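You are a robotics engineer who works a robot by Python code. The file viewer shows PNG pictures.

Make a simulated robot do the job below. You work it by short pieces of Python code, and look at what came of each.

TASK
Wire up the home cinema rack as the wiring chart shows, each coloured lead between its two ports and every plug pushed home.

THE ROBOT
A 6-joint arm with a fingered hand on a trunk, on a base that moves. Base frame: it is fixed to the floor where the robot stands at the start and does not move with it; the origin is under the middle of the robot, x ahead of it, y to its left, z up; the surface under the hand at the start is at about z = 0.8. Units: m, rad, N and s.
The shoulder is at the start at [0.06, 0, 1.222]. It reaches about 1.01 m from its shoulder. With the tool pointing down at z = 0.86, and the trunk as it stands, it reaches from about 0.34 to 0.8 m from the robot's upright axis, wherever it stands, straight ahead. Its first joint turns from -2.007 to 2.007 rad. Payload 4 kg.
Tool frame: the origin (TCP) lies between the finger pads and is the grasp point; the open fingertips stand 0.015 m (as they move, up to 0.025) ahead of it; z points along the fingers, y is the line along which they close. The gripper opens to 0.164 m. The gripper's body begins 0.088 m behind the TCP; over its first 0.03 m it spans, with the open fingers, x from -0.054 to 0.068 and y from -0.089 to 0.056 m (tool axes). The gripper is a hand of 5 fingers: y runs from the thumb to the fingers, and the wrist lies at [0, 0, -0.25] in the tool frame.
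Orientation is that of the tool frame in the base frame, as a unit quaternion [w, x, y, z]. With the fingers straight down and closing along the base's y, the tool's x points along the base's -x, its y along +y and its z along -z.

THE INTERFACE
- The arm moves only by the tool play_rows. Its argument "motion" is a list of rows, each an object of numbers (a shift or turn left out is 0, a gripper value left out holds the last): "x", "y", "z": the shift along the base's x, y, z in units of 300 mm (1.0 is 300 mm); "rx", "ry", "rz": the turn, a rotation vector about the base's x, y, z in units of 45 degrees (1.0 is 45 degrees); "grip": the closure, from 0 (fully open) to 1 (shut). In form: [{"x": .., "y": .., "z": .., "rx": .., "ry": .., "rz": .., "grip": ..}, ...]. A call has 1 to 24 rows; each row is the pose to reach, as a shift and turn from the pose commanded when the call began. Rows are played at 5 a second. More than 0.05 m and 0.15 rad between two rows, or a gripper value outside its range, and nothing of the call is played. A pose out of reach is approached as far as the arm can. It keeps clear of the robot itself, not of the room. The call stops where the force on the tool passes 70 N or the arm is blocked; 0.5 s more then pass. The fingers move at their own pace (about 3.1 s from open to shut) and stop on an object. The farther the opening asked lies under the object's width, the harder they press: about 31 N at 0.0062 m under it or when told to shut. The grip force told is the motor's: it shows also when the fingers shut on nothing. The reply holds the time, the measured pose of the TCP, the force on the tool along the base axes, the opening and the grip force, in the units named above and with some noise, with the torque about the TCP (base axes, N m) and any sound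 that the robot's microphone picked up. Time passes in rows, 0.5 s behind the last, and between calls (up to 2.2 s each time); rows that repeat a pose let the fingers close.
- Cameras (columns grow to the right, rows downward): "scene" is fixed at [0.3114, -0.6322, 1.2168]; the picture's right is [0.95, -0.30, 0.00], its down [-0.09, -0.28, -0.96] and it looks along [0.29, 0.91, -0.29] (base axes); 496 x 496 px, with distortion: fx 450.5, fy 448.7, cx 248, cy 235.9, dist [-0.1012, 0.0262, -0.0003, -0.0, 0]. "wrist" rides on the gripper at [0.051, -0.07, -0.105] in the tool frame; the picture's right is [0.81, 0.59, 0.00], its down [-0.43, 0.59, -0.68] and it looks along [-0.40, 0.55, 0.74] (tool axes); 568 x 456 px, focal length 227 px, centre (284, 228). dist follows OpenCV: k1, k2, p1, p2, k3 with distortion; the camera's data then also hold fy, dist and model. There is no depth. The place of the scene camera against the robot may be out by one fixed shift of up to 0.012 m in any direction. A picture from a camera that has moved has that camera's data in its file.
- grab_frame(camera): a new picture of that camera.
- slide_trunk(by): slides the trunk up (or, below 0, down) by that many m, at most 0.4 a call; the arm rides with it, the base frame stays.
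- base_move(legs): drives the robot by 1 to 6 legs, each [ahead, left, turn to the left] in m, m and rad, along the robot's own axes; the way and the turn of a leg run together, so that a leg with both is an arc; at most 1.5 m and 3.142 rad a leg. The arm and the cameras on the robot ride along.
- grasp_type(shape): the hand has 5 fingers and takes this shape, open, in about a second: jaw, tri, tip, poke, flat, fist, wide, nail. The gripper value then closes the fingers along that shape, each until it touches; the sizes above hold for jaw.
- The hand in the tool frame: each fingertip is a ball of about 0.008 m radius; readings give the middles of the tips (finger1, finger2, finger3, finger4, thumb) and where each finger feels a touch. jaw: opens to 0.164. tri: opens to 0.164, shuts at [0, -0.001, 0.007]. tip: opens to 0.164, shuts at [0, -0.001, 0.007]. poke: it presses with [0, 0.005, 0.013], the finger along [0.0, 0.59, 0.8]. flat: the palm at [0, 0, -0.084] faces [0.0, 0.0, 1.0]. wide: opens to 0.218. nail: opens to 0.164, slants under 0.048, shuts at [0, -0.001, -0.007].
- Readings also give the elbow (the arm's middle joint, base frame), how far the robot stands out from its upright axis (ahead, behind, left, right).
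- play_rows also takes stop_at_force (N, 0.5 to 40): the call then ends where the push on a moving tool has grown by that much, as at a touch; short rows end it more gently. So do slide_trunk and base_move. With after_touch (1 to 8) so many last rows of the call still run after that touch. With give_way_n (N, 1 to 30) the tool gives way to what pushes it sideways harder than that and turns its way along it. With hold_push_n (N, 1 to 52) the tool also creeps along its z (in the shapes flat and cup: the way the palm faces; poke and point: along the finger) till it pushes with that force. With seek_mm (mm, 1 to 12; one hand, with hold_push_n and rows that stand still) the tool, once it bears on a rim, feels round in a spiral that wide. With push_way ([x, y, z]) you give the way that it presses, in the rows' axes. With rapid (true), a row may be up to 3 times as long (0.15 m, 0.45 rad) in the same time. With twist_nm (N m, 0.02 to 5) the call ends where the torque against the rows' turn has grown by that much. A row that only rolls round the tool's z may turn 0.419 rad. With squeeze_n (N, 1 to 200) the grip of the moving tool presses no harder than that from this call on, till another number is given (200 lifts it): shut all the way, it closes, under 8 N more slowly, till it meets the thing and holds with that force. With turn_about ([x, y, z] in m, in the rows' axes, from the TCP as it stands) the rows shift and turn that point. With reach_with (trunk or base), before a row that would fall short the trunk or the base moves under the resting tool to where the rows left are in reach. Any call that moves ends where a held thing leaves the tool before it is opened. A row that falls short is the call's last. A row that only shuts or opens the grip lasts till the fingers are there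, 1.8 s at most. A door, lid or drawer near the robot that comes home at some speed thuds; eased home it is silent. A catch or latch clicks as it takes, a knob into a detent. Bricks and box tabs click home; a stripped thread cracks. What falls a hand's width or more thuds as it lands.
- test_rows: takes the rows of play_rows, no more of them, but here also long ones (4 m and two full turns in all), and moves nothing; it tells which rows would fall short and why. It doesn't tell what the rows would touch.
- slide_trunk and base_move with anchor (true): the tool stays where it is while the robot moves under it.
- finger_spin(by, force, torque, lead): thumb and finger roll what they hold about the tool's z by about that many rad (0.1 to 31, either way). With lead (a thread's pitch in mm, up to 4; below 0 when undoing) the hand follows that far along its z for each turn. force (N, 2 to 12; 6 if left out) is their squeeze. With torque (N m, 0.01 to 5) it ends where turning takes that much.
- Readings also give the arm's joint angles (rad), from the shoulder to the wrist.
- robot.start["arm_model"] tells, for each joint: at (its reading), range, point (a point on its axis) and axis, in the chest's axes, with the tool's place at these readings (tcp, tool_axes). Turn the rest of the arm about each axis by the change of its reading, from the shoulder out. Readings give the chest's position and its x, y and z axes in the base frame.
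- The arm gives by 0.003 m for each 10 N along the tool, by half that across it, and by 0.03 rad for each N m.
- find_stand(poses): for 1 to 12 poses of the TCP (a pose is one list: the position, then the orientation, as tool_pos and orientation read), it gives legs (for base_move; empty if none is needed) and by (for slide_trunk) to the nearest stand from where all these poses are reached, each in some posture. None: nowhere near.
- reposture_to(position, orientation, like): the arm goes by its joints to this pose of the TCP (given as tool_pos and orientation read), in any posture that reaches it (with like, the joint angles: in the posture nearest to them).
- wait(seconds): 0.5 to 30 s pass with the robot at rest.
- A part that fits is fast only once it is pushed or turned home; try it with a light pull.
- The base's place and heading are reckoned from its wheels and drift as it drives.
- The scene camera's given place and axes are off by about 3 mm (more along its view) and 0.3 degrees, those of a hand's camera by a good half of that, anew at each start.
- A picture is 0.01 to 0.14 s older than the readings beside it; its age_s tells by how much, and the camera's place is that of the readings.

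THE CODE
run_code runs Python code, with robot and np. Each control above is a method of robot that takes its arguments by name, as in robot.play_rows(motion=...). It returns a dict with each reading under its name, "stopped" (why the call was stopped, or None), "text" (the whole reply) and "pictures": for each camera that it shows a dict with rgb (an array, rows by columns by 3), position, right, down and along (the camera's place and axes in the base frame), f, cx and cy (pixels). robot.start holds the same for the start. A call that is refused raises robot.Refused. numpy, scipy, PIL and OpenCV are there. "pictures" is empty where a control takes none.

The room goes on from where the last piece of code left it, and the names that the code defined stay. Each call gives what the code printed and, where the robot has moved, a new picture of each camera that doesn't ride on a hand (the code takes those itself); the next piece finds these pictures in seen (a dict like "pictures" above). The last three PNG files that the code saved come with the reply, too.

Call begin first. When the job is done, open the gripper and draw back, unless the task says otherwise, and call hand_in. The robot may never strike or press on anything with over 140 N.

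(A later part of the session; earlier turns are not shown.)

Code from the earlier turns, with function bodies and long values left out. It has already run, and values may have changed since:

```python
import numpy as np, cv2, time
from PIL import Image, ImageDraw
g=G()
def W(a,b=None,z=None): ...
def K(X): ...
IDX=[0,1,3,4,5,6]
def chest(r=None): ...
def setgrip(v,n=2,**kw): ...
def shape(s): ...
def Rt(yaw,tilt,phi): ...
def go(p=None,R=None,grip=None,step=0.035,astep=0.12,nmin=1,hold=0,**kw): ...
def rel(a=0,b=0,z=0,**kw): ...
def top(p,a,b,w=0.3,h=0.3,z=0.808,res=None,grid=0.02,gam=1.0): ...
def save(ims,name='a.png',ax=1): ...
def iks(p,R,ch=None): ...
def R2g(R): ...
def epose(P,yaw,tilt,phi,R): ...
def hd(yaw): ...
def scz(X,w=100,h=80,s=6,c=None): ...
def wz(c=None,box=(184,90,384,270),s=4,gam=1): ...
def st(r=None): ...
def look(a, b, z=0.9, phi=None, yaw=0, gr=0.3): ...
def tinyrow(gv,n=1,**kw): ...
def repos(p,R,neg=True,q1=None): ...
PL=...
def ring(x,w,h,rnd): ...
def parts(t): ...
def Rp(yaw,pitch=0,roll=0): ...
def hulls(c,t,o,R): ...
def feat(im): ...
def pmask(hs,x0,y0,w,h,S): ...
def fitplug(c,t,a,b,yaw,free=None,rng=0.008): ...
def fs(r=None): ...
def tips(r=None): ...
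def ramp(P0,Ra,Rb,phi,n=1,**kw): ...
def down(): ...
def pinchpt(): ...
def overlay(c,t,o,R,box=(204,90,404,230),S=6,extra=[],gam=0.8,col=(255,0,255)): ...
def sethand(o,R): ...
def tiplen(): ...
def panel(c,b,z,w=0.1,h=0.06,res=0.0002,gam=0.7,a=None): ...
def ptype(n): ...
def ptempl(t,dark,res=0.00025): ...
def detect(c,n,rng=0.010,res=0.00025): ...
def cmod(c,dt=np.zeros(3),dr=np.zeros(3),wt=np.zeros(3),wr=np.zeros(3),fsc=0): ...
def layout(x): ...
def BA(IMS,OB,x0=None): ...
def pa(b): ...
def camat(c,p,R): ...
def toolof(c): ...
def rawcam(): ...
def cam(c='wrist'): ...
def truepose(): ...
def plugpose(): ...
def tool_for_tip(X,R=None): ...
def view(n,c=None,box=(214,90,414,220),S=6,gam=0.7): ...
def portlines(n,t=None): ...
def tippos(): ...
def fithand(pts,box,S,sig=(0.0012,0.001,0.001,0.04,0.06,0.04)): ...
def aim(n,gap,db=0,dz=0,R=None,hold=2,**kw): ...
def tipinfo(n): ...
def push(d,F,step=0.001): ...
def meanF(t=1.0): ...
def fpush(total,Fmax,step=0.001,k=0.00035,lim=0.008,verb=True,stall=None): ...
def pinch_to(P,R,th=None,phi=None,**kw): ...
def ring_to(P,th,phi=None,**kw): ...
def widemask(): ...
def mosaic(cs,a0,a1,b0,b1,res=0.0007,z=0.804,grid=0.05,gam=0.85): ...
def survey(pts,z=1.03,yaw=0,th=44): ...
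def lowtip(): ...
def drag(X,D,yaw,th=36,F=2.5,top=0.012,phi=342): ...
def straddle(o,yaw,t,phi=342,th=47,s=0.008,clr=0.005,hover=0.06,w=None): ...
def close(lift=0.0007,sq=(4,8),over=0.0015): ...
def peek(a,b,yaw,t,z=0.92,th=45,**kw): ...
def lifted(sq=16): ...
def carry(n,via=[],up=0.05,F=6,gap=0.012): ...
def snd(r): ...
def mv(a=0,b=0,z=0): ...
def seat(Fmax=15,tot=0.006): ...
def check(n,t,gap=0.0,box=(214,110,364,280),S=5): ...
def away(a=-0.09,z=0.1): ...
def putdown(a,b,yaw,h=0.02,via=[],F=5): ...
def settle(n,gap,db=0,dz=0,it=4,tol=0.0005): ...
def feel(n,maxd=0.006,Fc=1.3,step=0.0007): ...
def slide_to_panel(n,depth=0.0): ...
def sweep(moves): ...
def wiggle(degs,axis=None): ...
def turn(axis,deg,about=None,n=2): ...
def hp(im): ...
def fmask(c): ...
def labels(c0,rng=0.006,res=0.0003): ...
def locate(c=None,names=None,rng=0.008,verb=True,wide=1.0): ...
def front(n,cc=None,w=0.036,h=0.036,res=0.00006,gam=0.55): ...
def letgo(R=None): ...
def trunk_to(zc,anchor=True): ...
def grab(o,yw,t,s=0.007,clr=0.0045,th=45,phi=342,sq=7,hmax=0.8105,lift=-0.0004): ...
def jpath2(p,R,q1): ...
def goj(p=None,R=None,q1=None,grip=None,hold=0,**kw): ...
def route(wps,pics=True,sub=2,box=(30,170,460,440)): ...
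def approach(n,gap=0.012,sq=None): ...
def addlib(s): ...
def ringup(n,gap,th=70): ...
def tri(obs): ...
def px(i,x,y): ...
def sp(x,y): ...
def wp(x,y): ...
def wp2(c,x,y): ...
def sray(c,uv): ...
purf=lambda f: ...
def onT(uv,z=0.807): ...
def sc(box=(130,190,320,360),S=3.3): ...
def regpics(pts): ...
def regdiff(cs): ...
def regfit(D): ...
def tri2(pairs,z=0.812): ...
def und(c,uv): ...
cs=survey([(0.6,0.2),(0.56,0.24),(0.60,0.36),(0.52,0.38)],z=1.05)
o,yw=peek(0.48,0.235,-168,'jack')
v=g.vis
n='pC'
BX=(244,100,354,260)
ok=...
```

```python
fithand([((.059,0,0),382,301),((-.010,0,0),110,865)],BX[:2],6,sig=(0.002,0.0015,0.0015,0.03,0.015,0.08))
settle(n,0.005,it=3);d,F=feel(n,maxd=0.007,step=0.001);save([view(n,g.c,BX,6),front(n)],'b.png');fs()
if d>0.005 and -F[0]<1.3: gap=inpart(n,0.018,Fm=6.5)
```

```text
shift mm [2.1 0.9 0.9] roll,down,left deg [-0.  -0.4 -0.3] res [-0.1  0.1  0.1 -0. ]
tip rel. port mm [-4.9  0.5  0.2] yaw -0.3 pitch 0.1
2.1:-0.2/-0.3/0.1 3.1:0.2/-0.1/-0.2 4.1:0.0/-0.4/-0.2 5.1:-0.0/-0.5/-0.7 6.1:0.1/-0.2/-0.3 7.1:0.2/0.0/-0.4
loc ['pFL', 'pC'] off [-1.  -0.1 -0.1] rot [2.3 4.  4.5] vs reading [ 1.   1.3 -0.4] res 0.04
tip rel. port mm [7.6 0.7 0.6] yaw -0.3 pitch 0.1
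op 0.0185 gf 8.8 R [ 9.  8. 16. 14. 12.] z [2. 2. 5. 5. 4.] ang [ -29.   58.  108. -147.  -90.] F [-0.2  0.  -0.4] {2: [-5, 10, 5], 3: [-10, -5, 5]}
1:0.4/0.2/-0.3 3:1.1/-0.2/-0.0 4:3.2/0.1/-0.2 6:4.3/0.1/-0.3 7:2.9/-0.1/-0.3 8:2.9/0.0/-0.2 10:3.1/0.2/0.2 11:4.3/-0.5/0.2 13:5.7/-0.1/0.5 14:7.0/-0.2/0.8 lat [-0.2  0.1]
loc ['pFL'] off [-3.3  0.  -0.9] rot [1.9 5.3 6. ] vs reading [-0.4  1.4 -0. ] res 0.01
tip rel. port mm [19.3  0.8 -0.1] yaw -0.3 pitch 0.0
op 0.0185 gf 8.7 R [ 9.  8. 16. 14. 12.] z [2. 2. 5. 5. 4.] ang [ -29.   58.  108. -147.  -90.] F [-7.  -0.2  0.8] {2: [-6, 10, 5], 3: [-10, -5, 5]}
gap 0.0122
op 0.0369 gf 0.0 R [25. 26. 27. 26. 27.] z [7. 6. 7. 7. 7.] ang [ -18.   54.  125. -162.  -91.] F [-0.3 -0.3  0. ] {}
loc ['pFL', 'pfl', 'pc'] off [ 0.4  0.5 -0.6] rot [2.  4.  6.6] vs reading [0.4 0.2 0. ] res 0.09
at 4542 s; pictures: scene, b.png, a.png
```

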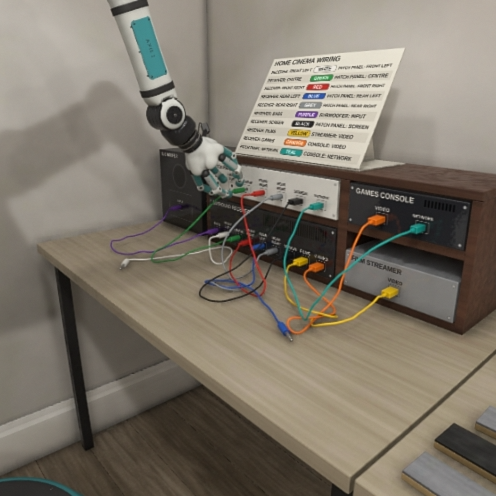

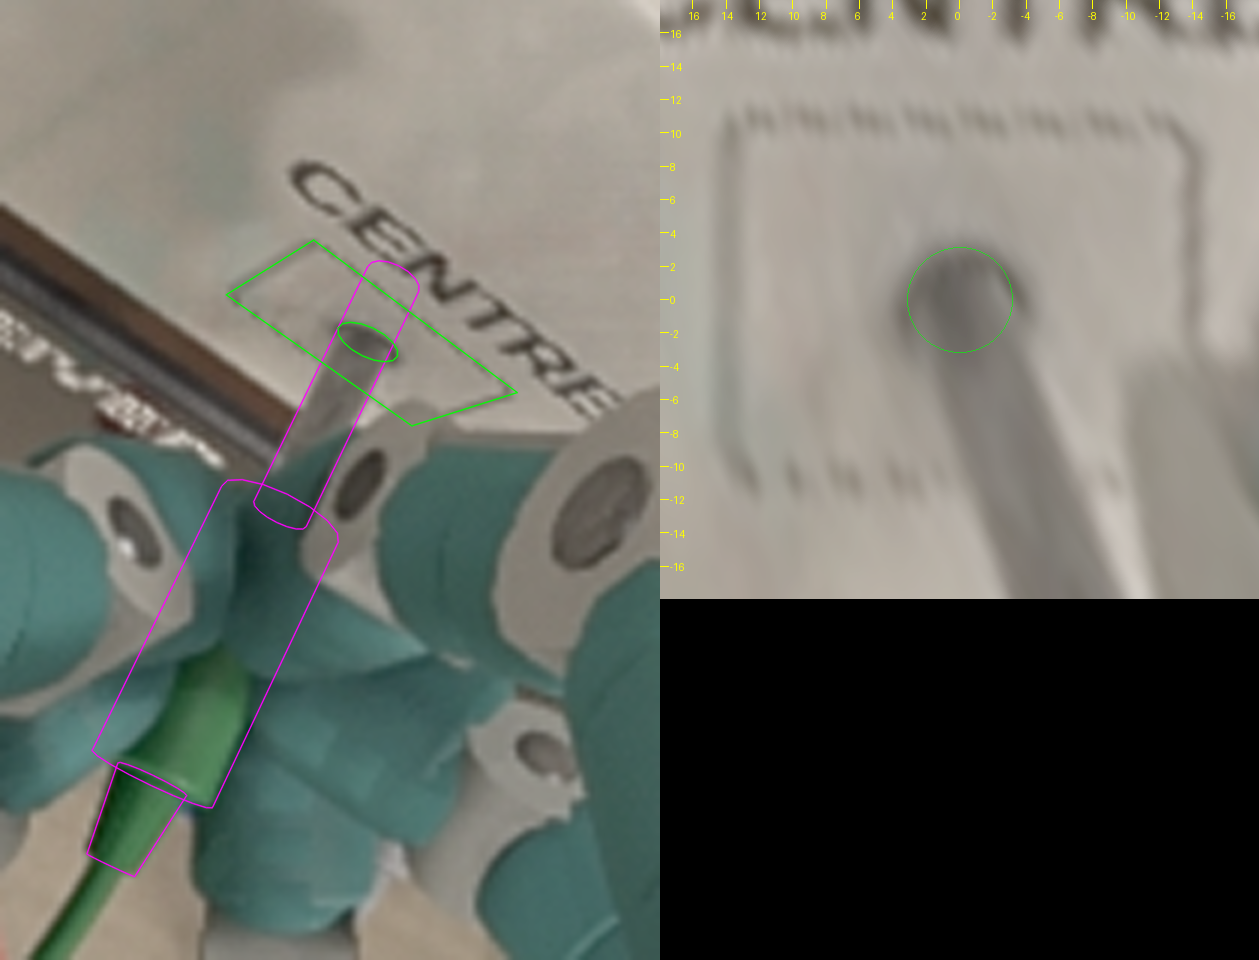

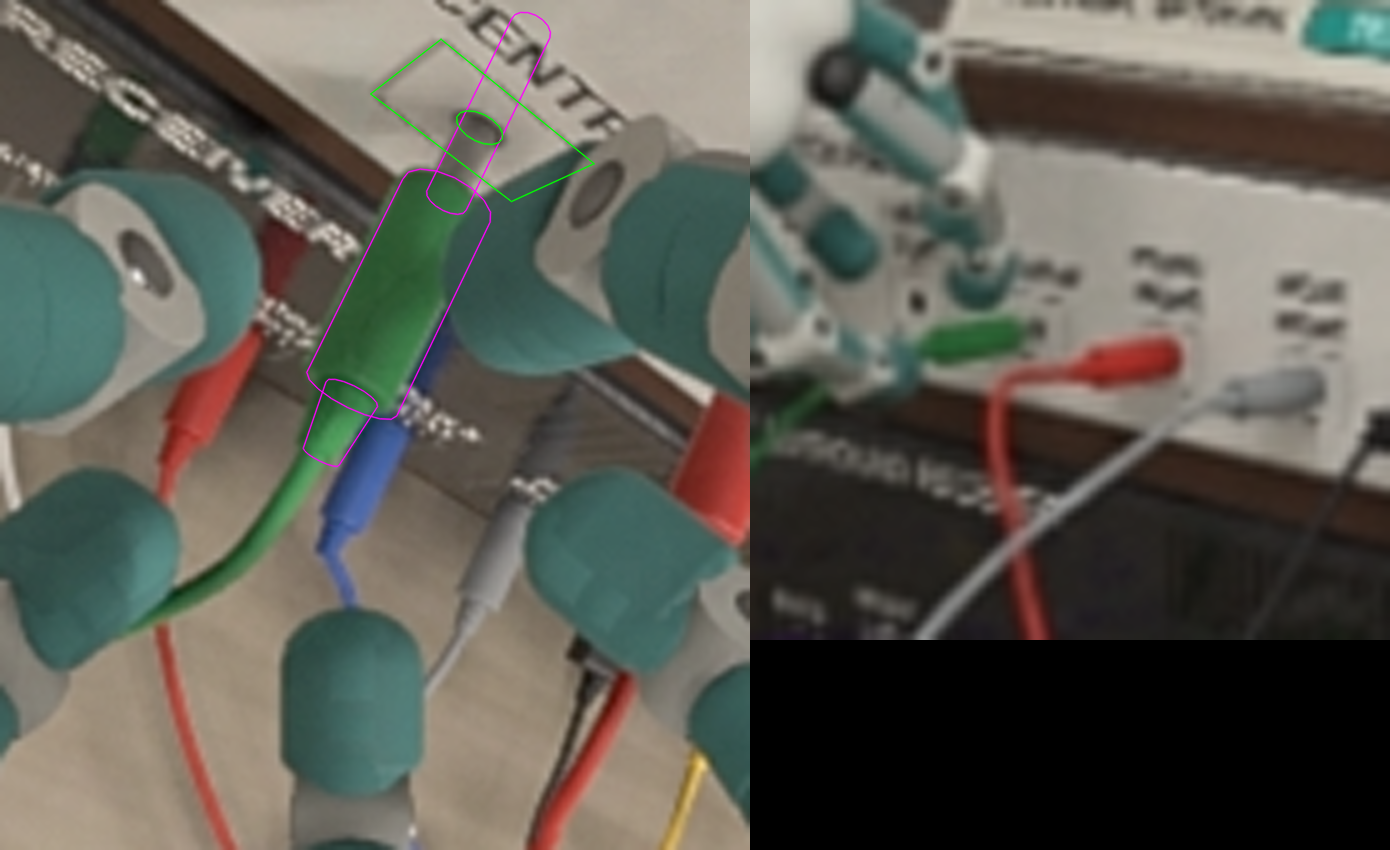

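```python
ringup(n,0.0125);print(home(n,'jack',tot=0.03,step=0.0014,lim=0.0035,k=0.0002))
```

```text
op 0.0156 gf 0.2 R [16. 16. 16. 16. 16.] z [8. 6. 7. 6. 7.] ang [ -19.   51.  125. -162.  -89.] F [-0.3  0.1  0. ] {}
op 0.0 gf 2.9 R [ 9. 11.  8.  8.  9.] z [11. 12. 11. 11. 10.] ang [ -21.   47.  130. -155.  -91.] F [-2.6 -0.2  0.3] {}
1:6.7/-0.0/1.5 3:9.1/-0.3/1.5 4:10.7/-0.0/1.7 6:12.9/0.2/2.7 6:12.5/0.2/2.1 6:12.7/-0.2/1.4 8:13.4/-0.6/1.5 9:14.1/0.1/1.1 11:9.5/-0.3/0.6 12:9.7/-0.3/0.6 13:9.3/-0.1/0.5snap lat [-0.1  3. ]
1:9.4/-0.0/0.7 2:10.4/0.1/-0.2 3:11.9/-0.6/1.1 4:13.2/-0.0/1.2 5:14.6/-0.8/0.1 6:15.9/-0.4/1.1 7:17.9/-0.3/0.3 lat [-0.2  0.4]
op 0.0 gf 2.9 R [9. 8. 8. 8. 7.] z [10. 10. 10. 11.  8.] ang [ -23.   52.  117. -155.  -88.] F [-17.9  -0.3   0.3] {0: [3, -1, 12], 1: [3, 3, 12], 2: [-2, 2, 13], 3: [-4, -2, 12]}
loc ['pRL', 'pFL', 'pfl', 'pc'] off [ 0.5  0.2 -0.5] rot [-1.5  3.3  3.1] vs reading [ 3.1 -0.7  0.3] res 0.11
True
at 4576 s; pictures: scene, a.png
```

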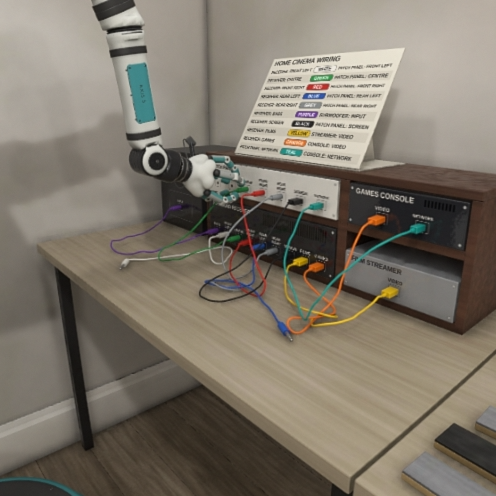

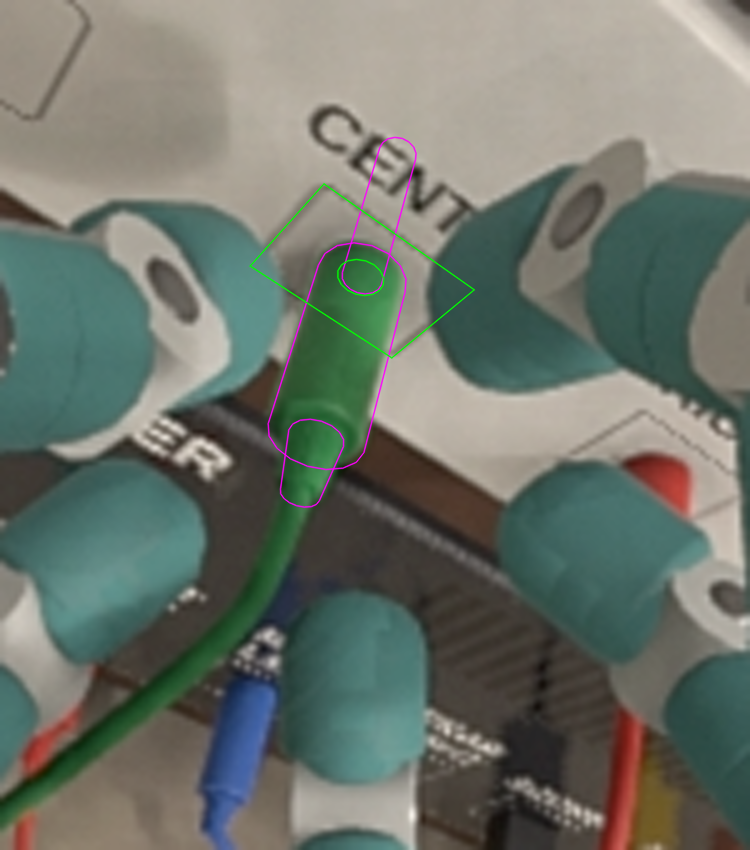

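```python
rel(a=-0.03,z=0.03,step=0.01,stop_at_force=4);go(W(0.60,0.24,1.10),Rt(0,45,342),stop_at_force=5);trunk_to(1.36)
goj(W(0.55,0.33,1.04),Rt(-70,45,342));goj(W(0.52,0.34,0.98),Rt(-125,45,342));st()
o,yw=peek(0.524,0.342,-132,'jack',z=0.93);save([g.vis,wz(g.c,(100,60,440,400),2.6)],'a.png');st()
```

```text
t 4591.7 abz [0.5198 0.3398 0.9792] F [ 0.5 -0.   0.4] open 0.0399 gf 0.0 q [-0.53  1.2   1.29  2.83 -1.4   1.62]
Traceback (most recent call last):
  File "code322", line 3, in <module>
    o,yw=peek(0.524,0.342,-132,'jack',z=0.93);save([g.vis,wz(g.c,(100,60,440,400),2.6)],'a.png');st()
         ~~~~^^^^^^^^^^^^^^^^^^^^^^^^^^^^^^^^
RuntimeError: path not ok {'err': np.float64(0.1632), 'jump': np.float64(0.22), 'marg': np.float64(0.0), 'sing': np.float64(0.41), 'q': array([-0.33,  1.19,  0.  ,  1.42, -2.86, -1.12,  1.38])} {'err': np.float64(0.0), 'jump': np.float64(0.84), 'marg': np.float64(0.02), 'sing': np.float64(0.0), 'q': array([-0.5 ,  1.33,  0.  ,  1.17, -0.25,  1.4 , -1.47])} [-0.4974  1.3291  0.      1.1721 -0.2493  1.398  -1.4655] (array([0.5169, 0.3296, 0.8792]), array([0.7868, 0.5798, 0.9733]))
at 4592 s; pictures: scene
```

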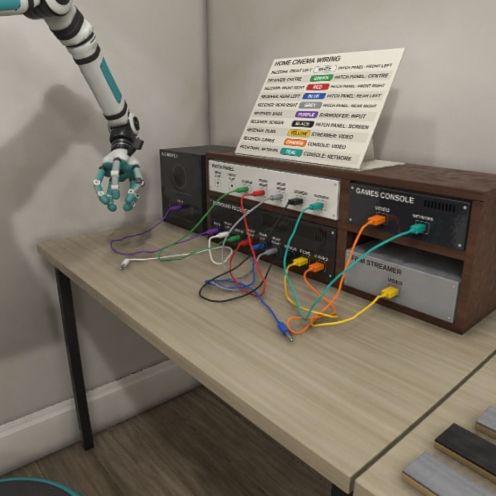

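```python
setgrip(0.3,3,squeeze_n=200);c=cam();g.c=c;o,yw=fitplug(c,'jack',0.524,0.342,-132);save([g.vis,wz(c,(100,60,440,400),2.6)],'a.png')
c0,C=chest()
for dz in (-0.06,0,0.05,0.1):
    print(dz,[[q[IDX].round(2).tolist() for q in iks(W(0.522,0.34,z),Rt(yw,45,342),(c0+[0,0,dz],C))] for z in (0.826,0.89)])
```

```text
fit jack rear [0.5366 0.3545 0.8075] yaw -132.6 q 0.90 {}
-0.06 [[[-0.5, 1.46, 1.02, -0.24, 1.41, -1.46]], []]
0 [[], [[-0.5, 1.45, 1.03, -0.24, 1.41, -1.46]]]
0.05 [[], []]
0.1 [[], []]
at 4594 s; pictures: scene, a.png
```

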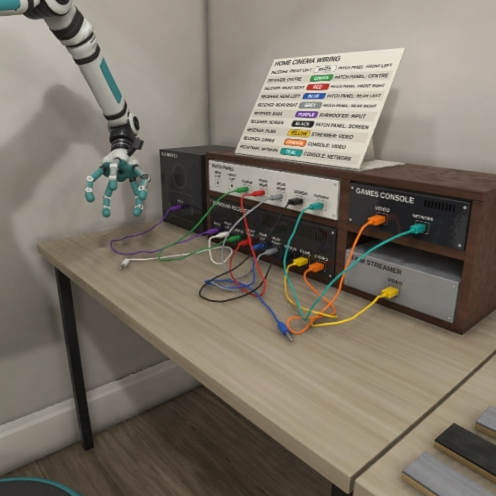

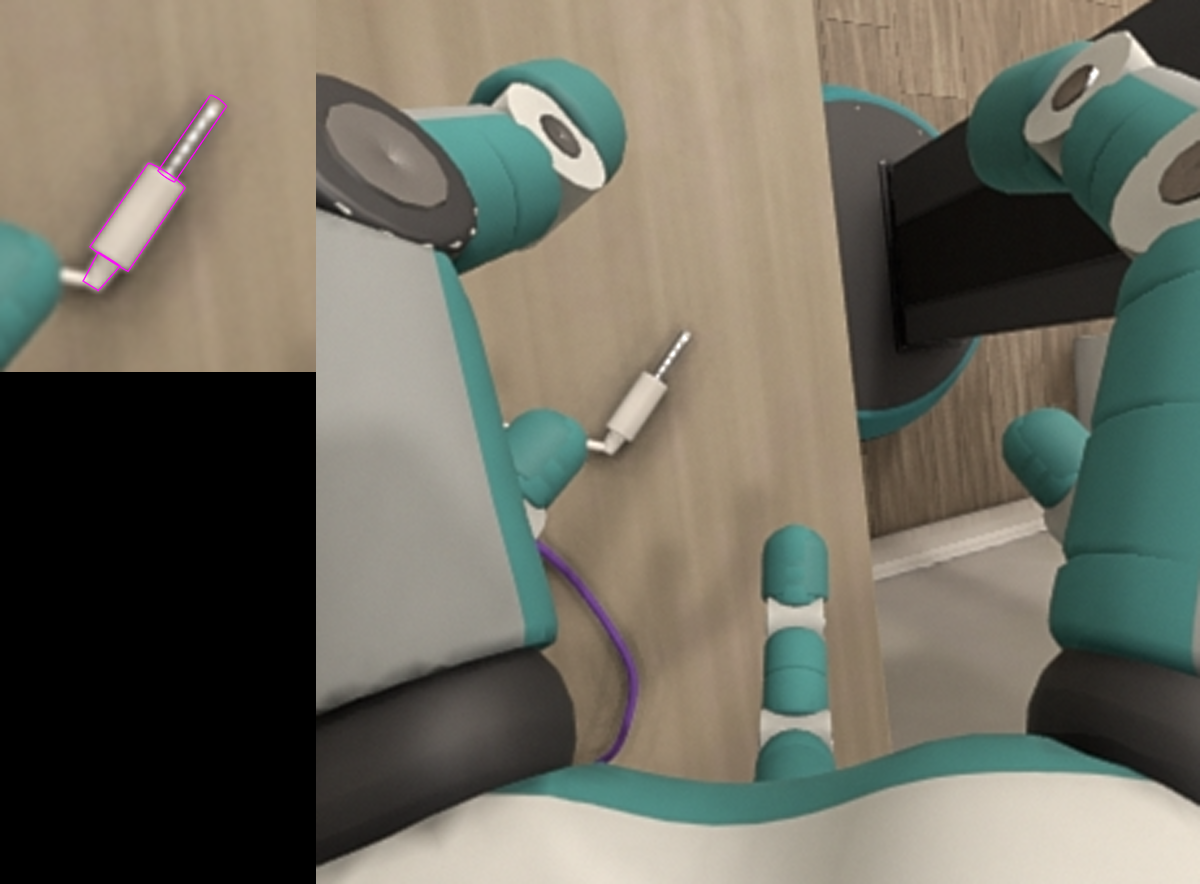

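```python
import os
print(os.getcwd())
src=open('lib.py').read()
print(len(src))
import re
def showdef(name):
    idx=[m.start() for m in re.finditer(r'^def '+name+r'\(',src,flags=re.M)]
    if not idx: print('no',name);return
    i=idx[-1]
    m=re.search(r'^(def |[A-Za-z_]\w*\s*=)',src[i+5:],flags=re.M)
    j=i+5+m.start() if m else len(src)
    print(src[i:j].rstrip())
for n_ in ['pinslide','slide','grab','peek','repos','goj']:
    showdef(n_)
```

```text
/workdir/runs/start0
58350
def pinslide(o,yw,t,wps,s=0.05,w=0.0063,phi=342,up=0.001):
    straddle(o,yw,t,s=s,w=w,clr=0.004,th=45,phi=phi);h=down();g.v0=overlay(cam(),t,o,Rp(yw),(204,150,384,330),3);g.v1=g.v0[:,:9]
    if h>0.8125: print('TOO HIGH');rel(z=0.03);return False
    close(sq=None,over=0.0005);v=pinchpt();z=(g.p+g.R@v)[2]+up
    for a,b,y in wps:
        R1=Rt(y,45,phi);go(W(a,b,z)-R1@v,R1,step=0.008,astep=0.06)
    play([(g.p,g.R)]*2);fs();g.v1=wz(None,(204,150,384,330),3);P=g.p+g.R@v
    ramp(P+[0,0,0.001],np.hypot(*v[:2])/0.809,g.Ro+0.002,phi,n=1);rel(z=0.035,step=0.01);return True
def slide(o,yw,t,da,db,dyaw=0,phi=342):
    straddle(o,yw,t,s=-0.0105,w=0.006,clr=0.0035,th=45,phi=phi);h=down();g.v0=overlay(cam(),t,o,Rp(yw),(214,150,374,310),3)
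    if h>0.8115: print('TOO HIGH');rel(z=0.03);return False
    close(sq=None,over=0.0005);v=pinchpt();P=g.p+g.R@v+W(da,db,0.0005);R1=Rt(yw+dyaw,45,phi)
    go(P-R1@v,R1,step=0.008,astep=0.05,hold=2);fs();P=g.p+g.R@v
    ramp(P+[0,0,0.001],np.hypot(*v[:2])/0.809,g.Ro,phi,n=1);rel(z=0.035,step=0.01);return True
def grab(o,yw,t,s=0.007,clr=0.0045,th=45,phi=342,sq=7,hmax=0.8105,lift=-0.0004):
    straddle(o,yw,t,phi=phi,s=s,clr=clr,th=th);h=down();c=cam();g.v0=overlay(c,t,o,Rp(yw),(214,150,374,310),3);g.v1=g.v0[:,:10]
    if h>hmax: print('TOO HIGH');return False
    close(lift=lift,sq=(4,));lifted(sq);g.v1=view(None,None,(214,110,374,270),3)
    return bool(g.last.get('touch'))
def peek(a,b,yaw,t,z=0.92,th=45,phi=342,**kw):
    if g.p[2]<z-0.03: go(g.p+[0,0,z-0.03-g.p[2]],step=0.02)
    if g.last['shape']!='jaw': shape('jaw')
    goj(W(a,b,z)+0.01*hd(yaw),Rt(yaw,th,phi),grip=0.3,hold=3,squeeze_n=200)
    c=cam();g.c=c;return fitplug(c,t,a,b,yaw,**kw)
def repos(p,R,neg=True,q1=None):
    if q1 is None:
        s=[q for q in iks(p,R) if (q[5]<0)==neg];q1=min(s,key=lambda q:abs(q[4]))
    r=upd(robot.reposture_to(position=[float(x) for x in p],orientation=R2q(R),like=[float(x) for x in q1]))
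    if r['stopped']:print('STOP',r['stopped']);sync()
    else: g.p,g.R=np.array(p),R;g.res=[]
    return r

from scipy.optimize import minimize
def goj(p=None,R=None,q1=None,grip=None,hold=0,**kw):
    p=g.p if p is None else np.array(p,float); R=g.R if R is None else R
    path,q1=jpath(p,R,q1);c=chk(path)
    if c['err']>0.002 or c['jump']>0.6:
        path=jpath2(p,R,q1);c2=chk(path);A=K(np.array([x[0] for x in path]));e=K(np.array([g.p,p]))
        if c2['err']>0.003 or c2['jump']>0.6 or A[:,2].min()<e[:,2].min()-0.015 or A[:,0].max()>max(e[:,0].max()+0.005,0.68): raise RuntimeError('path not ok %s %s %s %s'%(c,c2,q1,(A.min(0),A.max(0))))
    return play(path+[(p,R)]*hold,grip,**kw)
at 4594 s; pictures: none, as the robot has not moved
```

```python
for n_ in ['straddle','down','close','lifted','ramp','pinchpt','putdown','route','toneg','trunk_to','Rt','hd','fitplug','iks']:
    showdef(n_)
```

```text
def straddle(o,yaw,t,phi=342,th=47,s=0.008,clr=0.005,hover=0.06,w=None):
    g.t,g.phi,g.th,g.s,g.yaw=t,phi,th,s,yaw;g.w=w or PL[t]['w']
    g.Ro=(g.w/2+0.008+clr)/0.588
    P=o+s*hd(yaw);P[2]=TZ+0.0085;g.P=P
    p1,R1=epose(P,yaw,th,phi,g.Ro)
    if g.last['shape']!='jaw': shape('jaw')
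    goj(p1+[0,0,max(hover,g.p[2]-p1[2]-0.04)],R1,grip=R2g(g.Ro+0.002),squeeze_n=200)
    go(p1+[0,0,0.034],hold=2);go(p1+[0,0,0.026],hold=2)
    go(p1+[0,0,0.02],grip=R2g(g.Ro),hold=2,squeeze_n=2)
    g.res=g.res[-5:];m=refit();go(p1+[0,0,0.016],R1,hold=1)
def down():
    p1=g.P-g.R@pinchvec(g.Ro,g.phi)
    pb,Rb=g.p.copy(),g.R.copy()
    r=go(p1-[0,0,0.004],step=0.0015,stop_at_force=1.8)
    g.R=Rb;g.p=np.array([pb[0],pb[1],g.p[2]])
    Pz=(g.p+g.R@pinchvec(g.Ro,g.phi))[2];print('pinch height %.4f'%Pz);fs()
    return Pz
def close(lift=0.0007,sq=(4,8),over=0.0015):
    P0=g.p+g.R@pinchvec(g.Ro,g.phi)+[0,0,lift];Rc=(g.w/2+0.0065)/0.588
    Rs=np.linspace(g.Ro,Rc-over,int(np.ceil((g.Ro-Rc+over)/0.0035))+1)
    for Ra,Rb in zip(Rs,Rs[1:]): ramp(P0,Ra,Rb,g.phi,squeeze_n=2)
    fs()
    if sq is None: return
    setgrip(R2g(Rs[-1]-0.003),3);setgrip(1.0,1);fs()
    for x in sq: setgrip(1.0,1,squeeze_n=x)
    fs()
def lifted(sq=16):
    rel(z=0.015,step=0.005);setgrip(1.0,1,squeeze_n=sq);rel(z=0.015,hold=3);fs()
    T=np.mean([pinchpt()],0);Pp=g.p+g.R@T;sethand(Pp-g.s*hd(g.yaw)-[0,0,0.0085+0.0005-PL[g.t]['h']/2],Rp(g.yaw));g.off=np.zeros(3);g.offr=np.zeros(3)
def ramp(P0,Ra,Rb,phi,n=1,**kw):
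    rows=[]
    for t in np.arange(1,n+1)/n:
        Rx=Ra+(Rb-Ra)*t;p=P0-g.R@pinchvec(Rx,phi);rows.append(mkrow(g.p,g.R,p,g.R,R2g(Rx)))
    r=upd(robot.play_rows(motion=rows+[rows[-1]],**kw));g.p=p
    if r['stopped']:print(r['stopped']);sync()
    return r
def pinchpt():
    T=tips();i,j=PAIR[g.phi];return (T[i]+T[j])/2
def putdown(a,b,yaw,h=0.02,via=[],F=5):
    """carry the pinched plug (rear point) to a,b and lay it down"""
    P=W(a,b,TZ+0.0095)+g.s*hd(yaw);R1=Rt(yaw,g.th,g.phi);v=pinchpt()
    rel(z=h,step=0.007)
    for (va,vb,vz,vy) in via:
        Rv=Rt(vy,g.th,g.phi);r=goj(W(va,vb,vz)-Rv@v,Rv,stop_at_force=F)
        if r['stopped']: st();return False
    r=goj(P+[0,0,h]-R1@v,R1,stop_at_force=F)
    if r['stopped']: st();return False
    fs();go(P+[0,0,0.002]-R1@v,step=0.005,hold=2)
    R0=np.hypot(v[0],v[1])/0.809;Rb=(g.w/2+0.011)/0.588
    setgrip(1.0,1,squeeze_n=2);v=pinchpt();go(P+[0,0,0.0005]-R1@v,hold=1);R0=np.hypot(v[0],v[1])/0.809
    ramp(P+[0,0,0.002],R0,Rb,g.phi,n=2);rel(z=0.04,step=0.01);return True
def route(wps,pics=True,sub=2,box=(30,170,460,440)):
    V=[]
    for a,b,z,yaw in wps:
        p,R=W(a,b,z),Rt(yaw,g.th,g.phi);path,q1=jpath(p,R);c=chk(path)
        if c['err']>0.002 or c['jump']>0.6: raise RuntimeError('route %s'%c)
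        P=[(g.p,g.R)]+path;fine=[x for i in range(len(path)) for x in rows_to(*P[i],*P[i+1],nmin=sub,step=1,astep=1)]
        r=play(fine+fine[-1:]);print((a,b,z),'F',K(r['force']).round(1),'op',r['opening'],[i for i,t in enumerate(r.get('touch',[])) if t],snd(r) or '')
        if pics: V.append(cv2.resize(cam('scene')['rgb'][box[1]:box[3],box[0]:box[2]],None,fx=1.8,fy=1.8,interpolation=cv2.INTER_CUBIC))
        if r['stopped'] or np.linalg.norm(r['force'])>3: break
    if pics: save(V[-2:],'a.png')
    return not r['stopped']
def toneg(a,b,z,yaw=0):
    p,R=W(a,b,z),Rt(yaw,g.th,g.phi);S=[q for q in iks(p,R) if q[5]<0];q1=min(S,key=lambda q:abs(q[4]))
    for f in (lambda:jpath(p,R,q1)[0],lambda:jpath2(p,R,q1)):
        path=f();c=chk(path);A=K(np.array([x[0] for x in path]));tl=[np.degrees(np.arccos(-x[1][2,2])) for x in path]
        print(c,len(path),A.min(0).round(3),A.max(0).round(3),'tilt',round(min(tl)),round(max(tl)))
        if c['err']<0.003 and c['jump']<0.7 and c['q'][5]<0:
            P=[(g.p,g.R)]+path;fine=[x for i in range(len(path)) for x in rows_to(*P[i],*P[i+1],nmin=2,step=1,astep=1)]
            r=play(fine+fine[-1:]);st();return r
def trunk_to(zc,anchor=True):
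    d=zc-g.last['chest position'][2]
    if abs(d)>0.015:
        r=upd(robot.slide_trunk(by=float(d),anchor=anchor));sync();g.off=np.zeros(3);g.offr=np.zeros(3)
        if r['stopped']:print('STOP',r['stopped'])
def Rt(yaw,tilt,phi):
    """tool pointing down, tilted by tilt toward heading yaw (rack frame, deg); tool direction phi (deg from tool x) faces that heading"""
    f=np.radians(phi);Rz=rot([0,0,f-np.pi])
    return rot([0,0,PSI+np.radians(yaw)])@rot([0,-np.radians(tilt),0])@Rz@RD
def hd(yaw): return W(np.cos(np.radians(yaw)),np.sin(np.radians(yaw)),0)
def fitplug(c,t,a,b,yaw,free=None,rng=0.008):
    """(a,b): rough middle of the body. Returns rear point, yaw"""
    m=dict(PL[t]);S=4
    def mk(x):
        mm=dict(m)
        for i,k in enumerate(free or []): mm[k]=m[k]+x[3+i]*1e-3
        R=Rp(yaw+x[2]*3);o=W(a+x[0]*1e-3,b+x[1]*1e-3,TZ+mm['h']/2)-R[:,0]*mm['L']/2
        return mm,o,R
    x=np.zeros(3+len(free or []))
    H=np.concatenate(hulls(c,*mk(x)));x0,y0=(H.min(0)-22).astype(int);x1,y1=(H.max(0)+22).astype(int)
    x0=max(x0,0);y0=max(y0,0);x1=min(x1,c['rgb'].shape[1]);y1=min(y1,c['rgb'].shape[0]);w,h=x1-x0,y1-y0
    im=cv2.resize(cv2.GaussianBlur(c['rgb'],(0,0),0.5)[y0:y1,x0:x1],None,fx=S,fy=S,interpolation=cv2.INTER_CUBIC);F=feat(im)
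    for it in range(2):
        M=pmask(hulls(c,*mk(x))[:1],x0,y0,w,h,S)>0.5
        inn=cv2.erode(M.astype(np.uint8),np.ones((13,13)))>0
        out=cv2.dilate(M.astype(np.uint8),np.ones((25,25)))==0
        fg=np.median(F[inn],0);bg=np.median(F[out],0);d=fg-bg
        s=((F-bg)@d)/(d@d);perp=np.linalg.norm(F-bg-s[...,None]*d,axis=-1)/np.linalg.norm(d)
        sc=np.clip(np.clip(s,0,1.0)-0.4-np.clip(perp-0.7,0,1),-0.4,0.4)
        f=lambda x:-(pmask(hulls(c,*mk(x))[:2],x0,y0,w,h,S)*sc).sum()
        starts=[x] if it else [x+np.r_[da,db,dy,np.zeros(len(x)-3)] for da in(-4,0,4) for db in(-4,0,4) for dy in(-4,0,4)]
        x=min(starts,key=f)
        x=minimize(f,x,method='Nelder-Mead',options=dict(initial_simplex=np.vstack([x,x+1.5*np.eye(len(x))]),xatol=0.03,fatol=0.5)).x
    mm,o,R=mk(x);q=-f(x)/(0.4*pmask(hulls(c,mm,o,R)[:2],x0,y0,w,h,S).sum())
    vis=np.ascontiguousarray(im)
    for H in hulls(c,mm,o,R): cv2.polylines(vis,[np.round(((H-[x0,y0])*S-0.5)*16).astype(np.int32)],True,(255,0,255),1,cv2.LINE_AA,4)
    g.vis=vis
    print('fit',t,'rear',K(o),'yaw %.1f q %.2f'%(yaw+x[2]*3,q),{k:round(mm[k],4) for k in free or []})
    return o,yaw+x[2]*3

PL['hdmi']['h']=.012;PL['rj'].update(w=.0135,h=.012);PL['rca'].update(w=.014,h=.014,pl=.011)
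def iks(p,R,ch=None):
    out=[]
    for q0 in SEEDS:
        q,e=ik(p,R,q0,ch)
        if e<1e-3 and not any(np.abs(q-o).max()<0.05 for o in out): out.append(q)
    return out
at 4594 s; pictures: none, as the robot has not moved
```

```python
for n_ in ['approach','settle','feel','inpart','ringup','home','front','tipfix','fithand','survey','mosaic','wz','scz','top']:
    showdef(n_)
```

```text
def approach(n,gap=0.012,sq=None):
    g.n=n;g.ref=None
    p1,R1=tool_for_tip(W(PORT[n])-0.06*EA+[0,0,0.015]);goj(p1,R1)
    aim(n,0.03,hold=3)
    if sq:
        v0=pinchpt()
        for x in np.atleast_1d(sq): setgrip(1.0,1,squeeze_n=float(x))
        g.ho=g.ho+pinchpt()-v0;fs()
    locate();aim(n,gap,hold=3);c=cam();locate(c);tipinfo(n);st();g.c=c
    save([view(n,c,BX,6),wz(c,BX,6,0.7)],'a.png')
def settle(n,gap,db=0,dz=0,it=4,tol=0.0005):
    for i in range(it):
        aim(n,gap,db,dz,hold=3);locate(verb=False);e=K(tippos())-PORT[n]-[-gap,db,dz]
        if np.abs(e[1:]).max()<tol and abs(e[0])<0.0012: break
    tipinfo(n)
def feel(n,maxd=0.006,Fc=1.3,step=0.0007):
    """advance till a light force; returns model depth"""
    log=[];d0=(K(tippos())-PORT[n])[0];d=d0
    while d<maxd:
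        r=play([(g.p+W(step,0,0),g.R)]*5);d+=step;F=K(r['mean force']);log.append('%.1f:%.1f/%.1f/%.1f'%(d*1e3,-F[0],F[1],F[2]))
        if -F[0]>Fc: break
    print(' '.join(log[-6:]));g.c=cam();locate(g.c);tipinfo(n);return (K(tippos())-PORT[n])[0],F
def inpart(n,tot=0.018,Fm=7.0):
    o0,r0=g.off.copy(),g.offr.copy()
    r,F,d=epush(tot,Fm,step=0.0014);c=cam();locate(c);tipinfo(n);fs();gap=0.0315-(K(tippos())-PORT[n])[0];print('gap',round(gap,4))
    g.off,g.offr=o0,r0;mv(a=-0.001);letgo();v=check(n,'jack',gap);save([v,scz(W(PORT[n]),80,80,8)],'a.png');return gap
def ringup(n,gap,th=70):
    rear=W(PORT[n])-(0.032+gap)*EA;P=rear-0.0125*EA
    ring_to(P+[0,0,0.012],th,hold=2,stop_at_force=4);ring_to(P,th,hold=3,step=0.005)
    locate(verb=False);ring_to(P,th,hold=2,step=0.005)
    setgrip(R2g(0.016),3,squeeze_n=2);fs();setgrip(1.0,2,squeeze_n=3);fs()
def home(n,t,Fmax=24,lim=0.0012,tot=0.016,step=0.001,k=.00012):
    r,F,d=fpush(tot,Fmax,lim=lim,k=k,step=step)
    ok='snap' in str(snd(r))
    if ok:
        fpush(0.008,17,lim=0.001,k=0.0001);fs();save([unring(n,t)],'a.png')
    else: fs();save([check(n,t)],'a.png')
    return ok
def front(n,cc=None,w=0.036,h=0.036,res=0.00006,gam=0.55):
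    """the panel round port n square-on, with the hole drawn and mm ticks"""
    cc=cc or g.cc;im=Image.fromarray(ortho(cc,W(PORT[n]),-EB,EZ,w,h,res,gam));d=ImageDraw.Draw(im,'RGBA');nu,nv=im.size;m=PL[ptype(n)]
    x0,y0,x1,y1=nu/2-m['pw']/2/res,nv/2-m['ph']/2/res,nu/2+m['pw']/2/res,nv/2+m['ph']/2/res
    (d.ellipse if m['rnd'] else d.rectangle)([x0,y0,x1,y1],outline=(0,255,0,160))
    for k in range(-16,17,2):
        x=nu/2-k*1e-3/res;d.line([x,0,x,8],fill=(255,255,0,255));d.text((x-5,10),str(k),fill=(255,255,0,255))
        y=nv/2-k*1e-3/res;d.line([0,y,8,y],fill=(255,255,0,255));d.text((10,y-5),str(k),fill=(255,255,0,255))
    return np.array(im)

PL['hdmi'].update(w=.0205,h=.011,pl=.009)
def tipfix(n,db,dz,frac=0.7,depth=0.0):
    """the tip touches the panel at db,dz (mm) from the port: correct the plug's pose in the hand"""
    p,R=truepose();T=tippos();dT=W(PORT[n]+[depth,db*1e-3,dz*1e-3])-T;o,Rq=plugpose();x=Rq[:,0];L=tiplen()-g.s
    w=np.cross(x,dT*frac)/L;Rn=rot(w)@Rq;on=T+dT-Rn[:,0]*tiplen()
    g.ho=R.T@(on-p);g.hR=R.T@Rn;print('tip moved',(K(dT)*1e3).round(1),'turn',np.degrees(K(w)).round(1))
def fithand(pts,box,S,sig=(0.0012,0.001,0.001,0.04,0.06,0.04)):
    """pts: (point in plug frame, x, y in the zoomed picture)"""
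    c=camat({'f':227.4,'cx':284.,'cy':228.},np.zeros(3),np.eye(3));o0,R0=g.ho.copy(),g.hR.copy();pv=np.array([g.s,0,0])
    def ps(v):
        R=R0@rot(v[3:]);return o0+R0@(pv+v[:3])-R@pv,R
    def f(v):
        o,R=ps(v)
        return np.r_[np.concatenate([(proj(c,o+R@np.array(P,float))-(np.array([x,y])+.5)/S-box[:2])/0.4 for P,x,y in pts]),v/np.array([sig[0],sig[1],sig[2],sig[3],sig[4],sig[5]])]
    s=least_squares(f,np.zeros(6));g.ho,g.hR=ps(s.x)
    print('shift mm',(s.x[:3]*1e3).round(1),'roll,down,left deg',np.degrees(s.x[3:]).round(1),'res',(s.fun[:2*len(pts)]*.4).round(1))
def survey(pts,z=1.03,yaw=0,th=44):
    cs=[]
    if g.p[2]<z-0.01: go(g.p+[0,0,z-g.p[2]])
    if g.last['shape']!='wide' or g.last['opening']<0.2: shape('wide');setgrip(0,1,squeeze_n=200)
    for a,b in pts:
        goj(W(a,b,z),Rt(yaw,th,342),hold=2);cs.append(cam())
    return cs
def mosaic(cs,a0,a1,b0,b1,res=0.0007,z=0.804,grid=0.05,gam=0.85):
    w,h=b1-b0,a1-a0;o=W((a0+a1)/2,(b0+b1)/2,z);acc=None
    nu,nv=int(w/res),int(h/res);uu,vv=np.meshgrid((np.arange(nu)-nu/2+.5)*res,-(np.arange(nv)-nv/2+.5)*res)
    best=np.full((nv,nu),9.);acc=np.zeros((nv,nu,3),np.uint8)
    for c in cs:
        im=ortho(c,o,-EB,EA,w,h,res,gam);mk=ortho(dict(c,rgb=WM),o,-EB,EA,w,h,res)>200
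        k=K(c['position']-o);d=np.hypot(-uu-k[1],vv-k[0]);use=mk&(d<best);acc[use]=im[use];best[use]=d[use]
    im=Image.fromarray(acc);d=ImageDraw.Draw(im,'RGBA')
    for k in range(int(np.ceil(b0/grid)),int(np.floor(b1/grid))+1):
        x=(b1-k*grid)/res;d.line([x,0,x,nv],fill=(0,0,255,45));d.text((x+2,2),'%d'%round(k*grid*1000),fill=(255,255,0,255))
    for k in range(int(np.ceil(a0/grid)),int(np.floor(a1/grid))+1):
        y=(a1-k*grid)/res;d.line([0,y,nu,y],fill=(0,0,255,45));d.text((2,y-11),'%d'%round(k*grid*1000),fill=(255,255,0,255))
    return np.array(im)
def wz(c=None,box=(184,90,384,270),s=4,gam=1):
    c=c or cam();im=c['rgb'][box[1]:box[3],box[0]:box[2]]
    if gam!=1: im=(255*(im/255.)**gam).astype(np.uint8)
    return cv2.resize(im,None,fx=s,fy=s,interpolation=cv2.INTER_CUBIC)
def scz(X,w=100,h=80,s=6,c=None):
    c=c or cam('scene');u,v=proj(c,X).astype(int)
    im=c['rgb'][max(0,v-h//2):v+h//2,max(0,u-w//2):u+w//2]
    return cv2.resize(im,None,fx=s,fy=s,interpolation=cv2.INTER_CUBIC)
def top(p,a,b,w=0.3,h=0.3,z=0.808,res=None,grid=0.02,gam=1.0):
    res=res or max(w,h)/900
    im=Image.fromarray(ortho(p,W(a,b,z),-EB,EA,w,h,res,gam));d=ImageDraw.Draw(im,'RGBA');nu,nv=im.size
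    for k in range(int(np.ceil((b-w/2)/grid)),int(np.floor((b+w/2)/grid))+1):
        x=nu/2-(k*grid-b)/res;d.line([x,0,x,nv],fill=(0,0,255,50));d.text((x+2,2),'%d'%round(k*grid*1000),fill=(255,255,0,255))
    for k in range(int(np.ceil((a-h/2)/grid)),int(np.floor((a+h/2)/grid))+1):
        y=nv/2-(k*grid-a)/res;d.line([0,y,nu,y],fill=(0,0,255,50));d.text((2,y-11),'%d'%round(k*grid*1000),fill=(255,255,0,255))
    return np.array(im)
at 4594 s; pictures: none, as the robot has not moved
```

```python
st();c=cam();print(K(o),yw)
save([cv2.resize(c['rgb'],None,fx=1.7,fy=1.7,interpolation=cv2.INTER_CUBIC),top(c,0.55,0.33,0.3,0.3)],'a.png')
print(PL['jack'])
```

```text
t 4593.7 abz [0.5196 0.34   0.9795] F [-0.1 -0.1 -0.2] open 0.1134 gf 0.1 q [-0.53  1.2   1.29  2.83 -1.4   1.62]
[0.5366 0.3545 0.8075] -132.58532317179564
{'w': 0.014, 'h': 0.014, 'L': 0.032, 'pw': 0.0063, 'ph': 0.0063, 'pl': 0.03, 'rnd': 1}
at 4594 s; pictures: a.png
```

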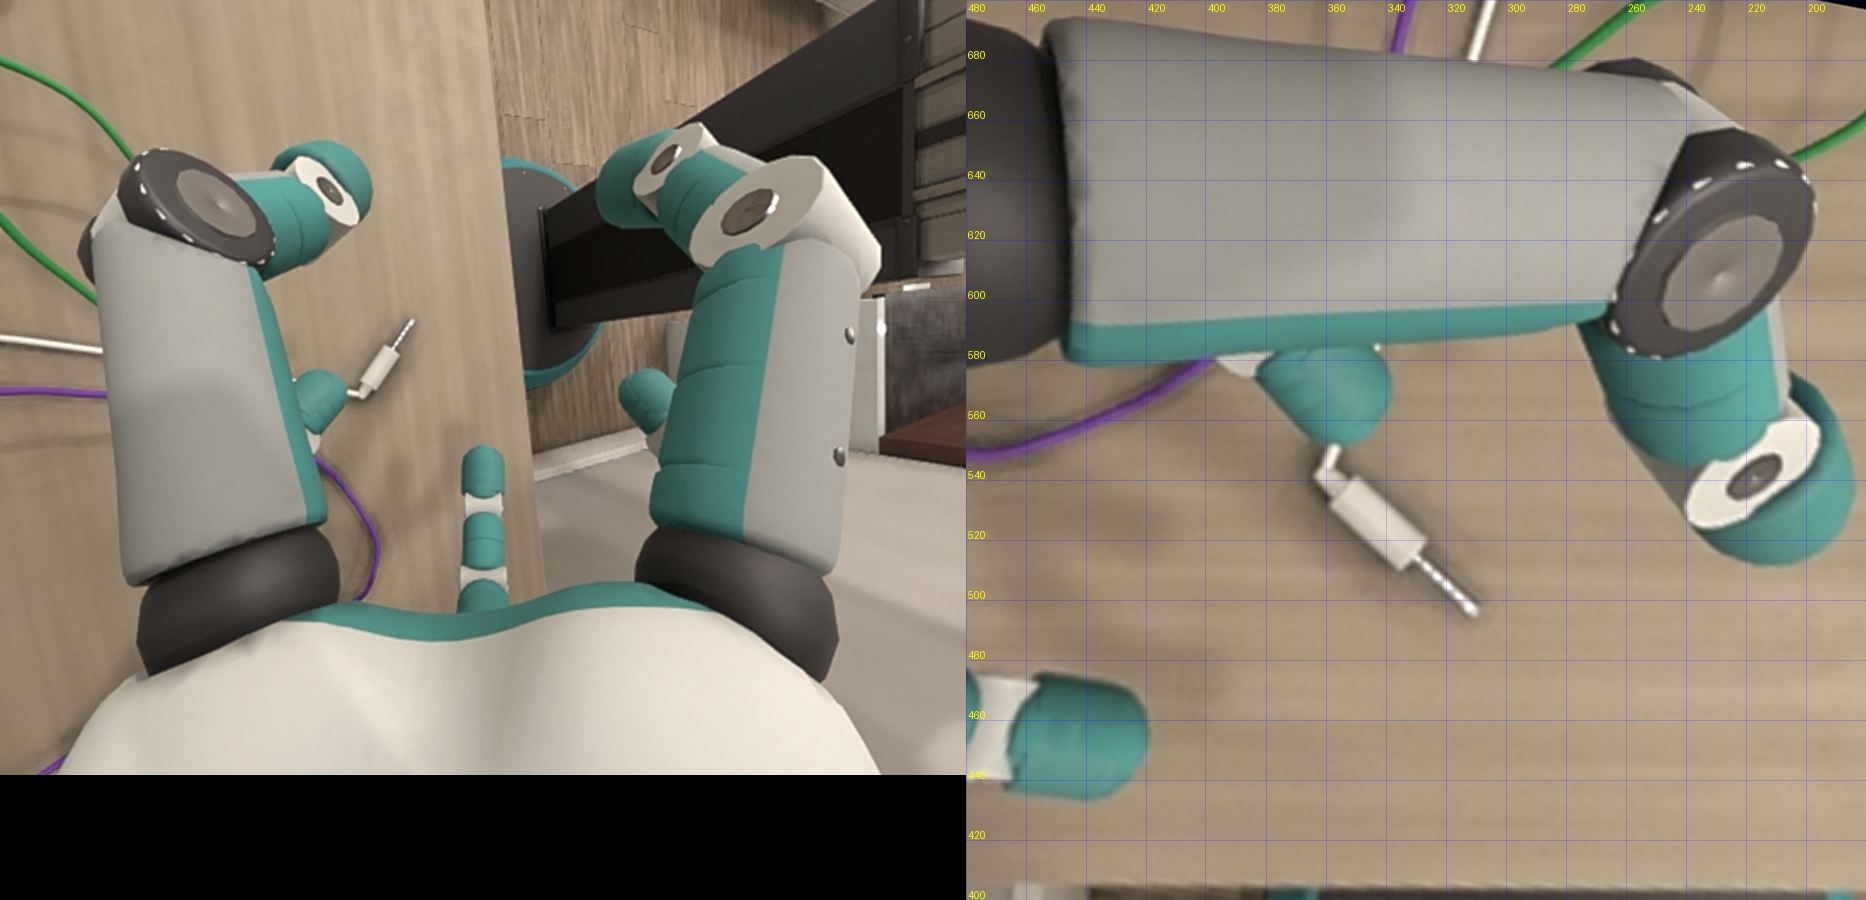

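```python
goj(W(0.52,0.33,1.0),Rt(-40,45,342));goj(W(0.52,0.34,0.96),Rt(47,45,342),hold=3);st()
c=cam();o,yw=fitplug(c,'jack',0.526,0.343,-132.6)
save([g.vis,top(c,0.55,0.33,0.3,0.3)],'a.png')
```

```text
t 4600.0 abz [0.5186 0.3387 0.9599] F [-0.2  0.6  0. ] open 0.1135 gf 0.0 q [-0.12  0.92  2.28 -0.67 -0.84  1.83]
fit jack rear [0.5356 0.3536 0.8075] yaw -132.5 q 0.91 {}
at 4600 s; pictures: scene, a.png
```

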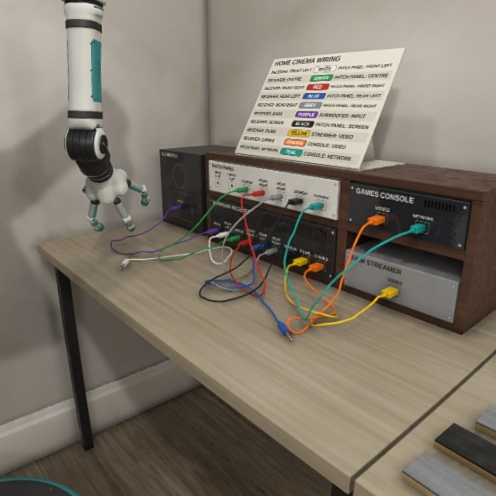

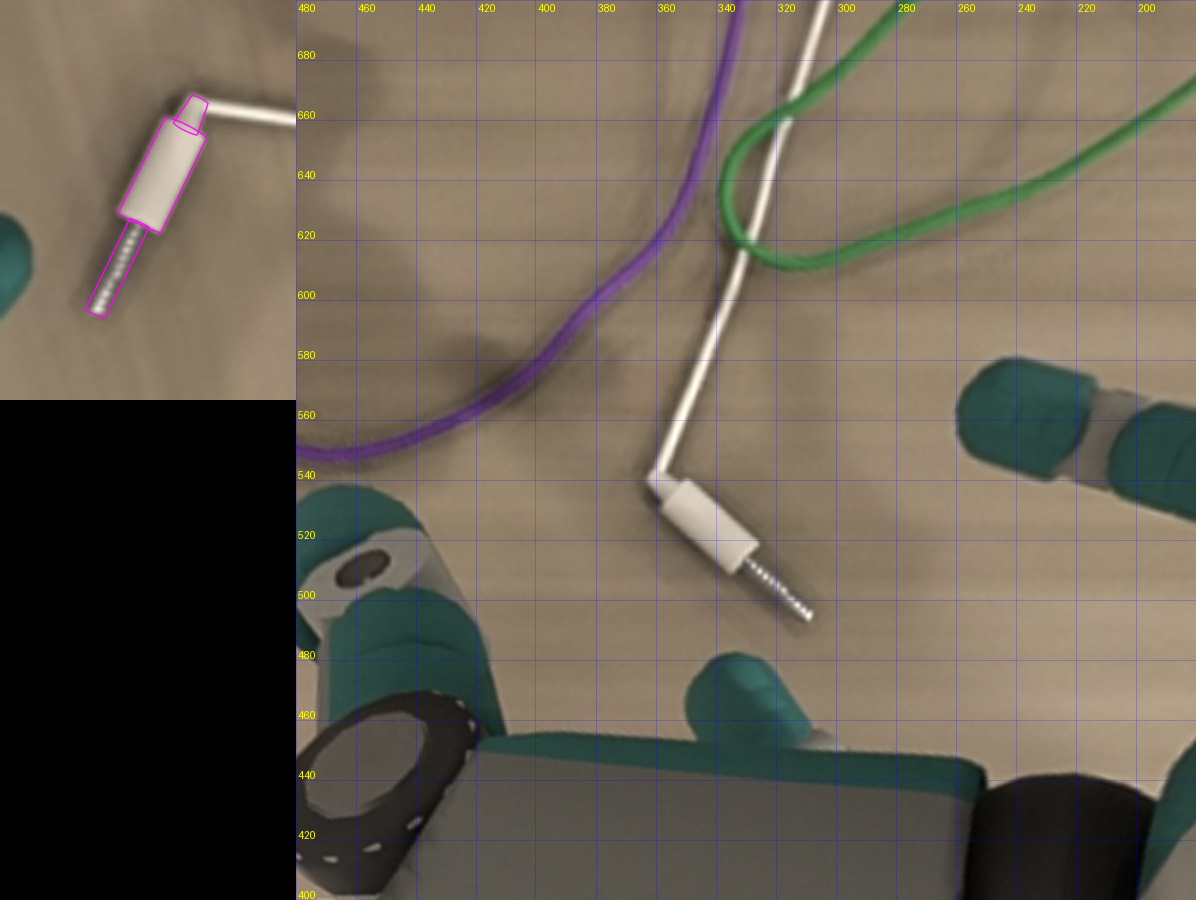

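```python
o=W(0.536,0.354,0.8075);yw=-132.5
ok=pinslide(o+0.032*hd(yw),yw+180,'jack',[(0.516,0.348,20),(0.503,0.357,-5),(0.495,0.36,-15)],s=0.013,w=0.014);print(ok)
rel(z=0.06,hold=3);c=cam();st()
save([g.v0,g.v1,top(c,0.52,0.35,0.24,0.24,res=0.0004)],'a.png')
```

```text
STOP: stopped in row 14: the force on the tool changed by as much as was asked; the commanded pose now lies on the row's line, as far along as the tool got
pinch height 0.8084
op 0.0483 gf 0.0 R [32. 32. 32. 32. 33.] z [6. 6. 7. 7. 7.] ang [ -19.   53.  124. -163.  -90.] F [0.6 0.3 2. ] {2: [-26, 28, 12], 3: [-37, -7, 12]}
op 0.0307 gf 0.0 R [23. 22. 23. 23. 22.] z [7. 6. 5. 6. 6.] ang [ -19.   53.  125. -159.  -91.] F [ 0.5 -0.2  0.9] {2: [-17, 13, 8], 3: [-22, -2, 7]}
op 0.0283 gf 0.0 R [23. 22. 23. 23. 23.] z [6. 6. 7. 7. 7.] ang [ -17.   53.  127. -160.  -90.] F [ 0.1  0.1 -0.1] {2: [-16, 12, 7], 3: [-20, -1, 7]}
True
t 4619.5 abz [0.5107 0.3583 0.9308] F [ 0.1 -0.2  0.4] open 0.0526 gf 0.0 q [-0.74  1.02  2.16  0.95 -0.81  1.93]
at 4620 s; pictures: scene, a.png
```

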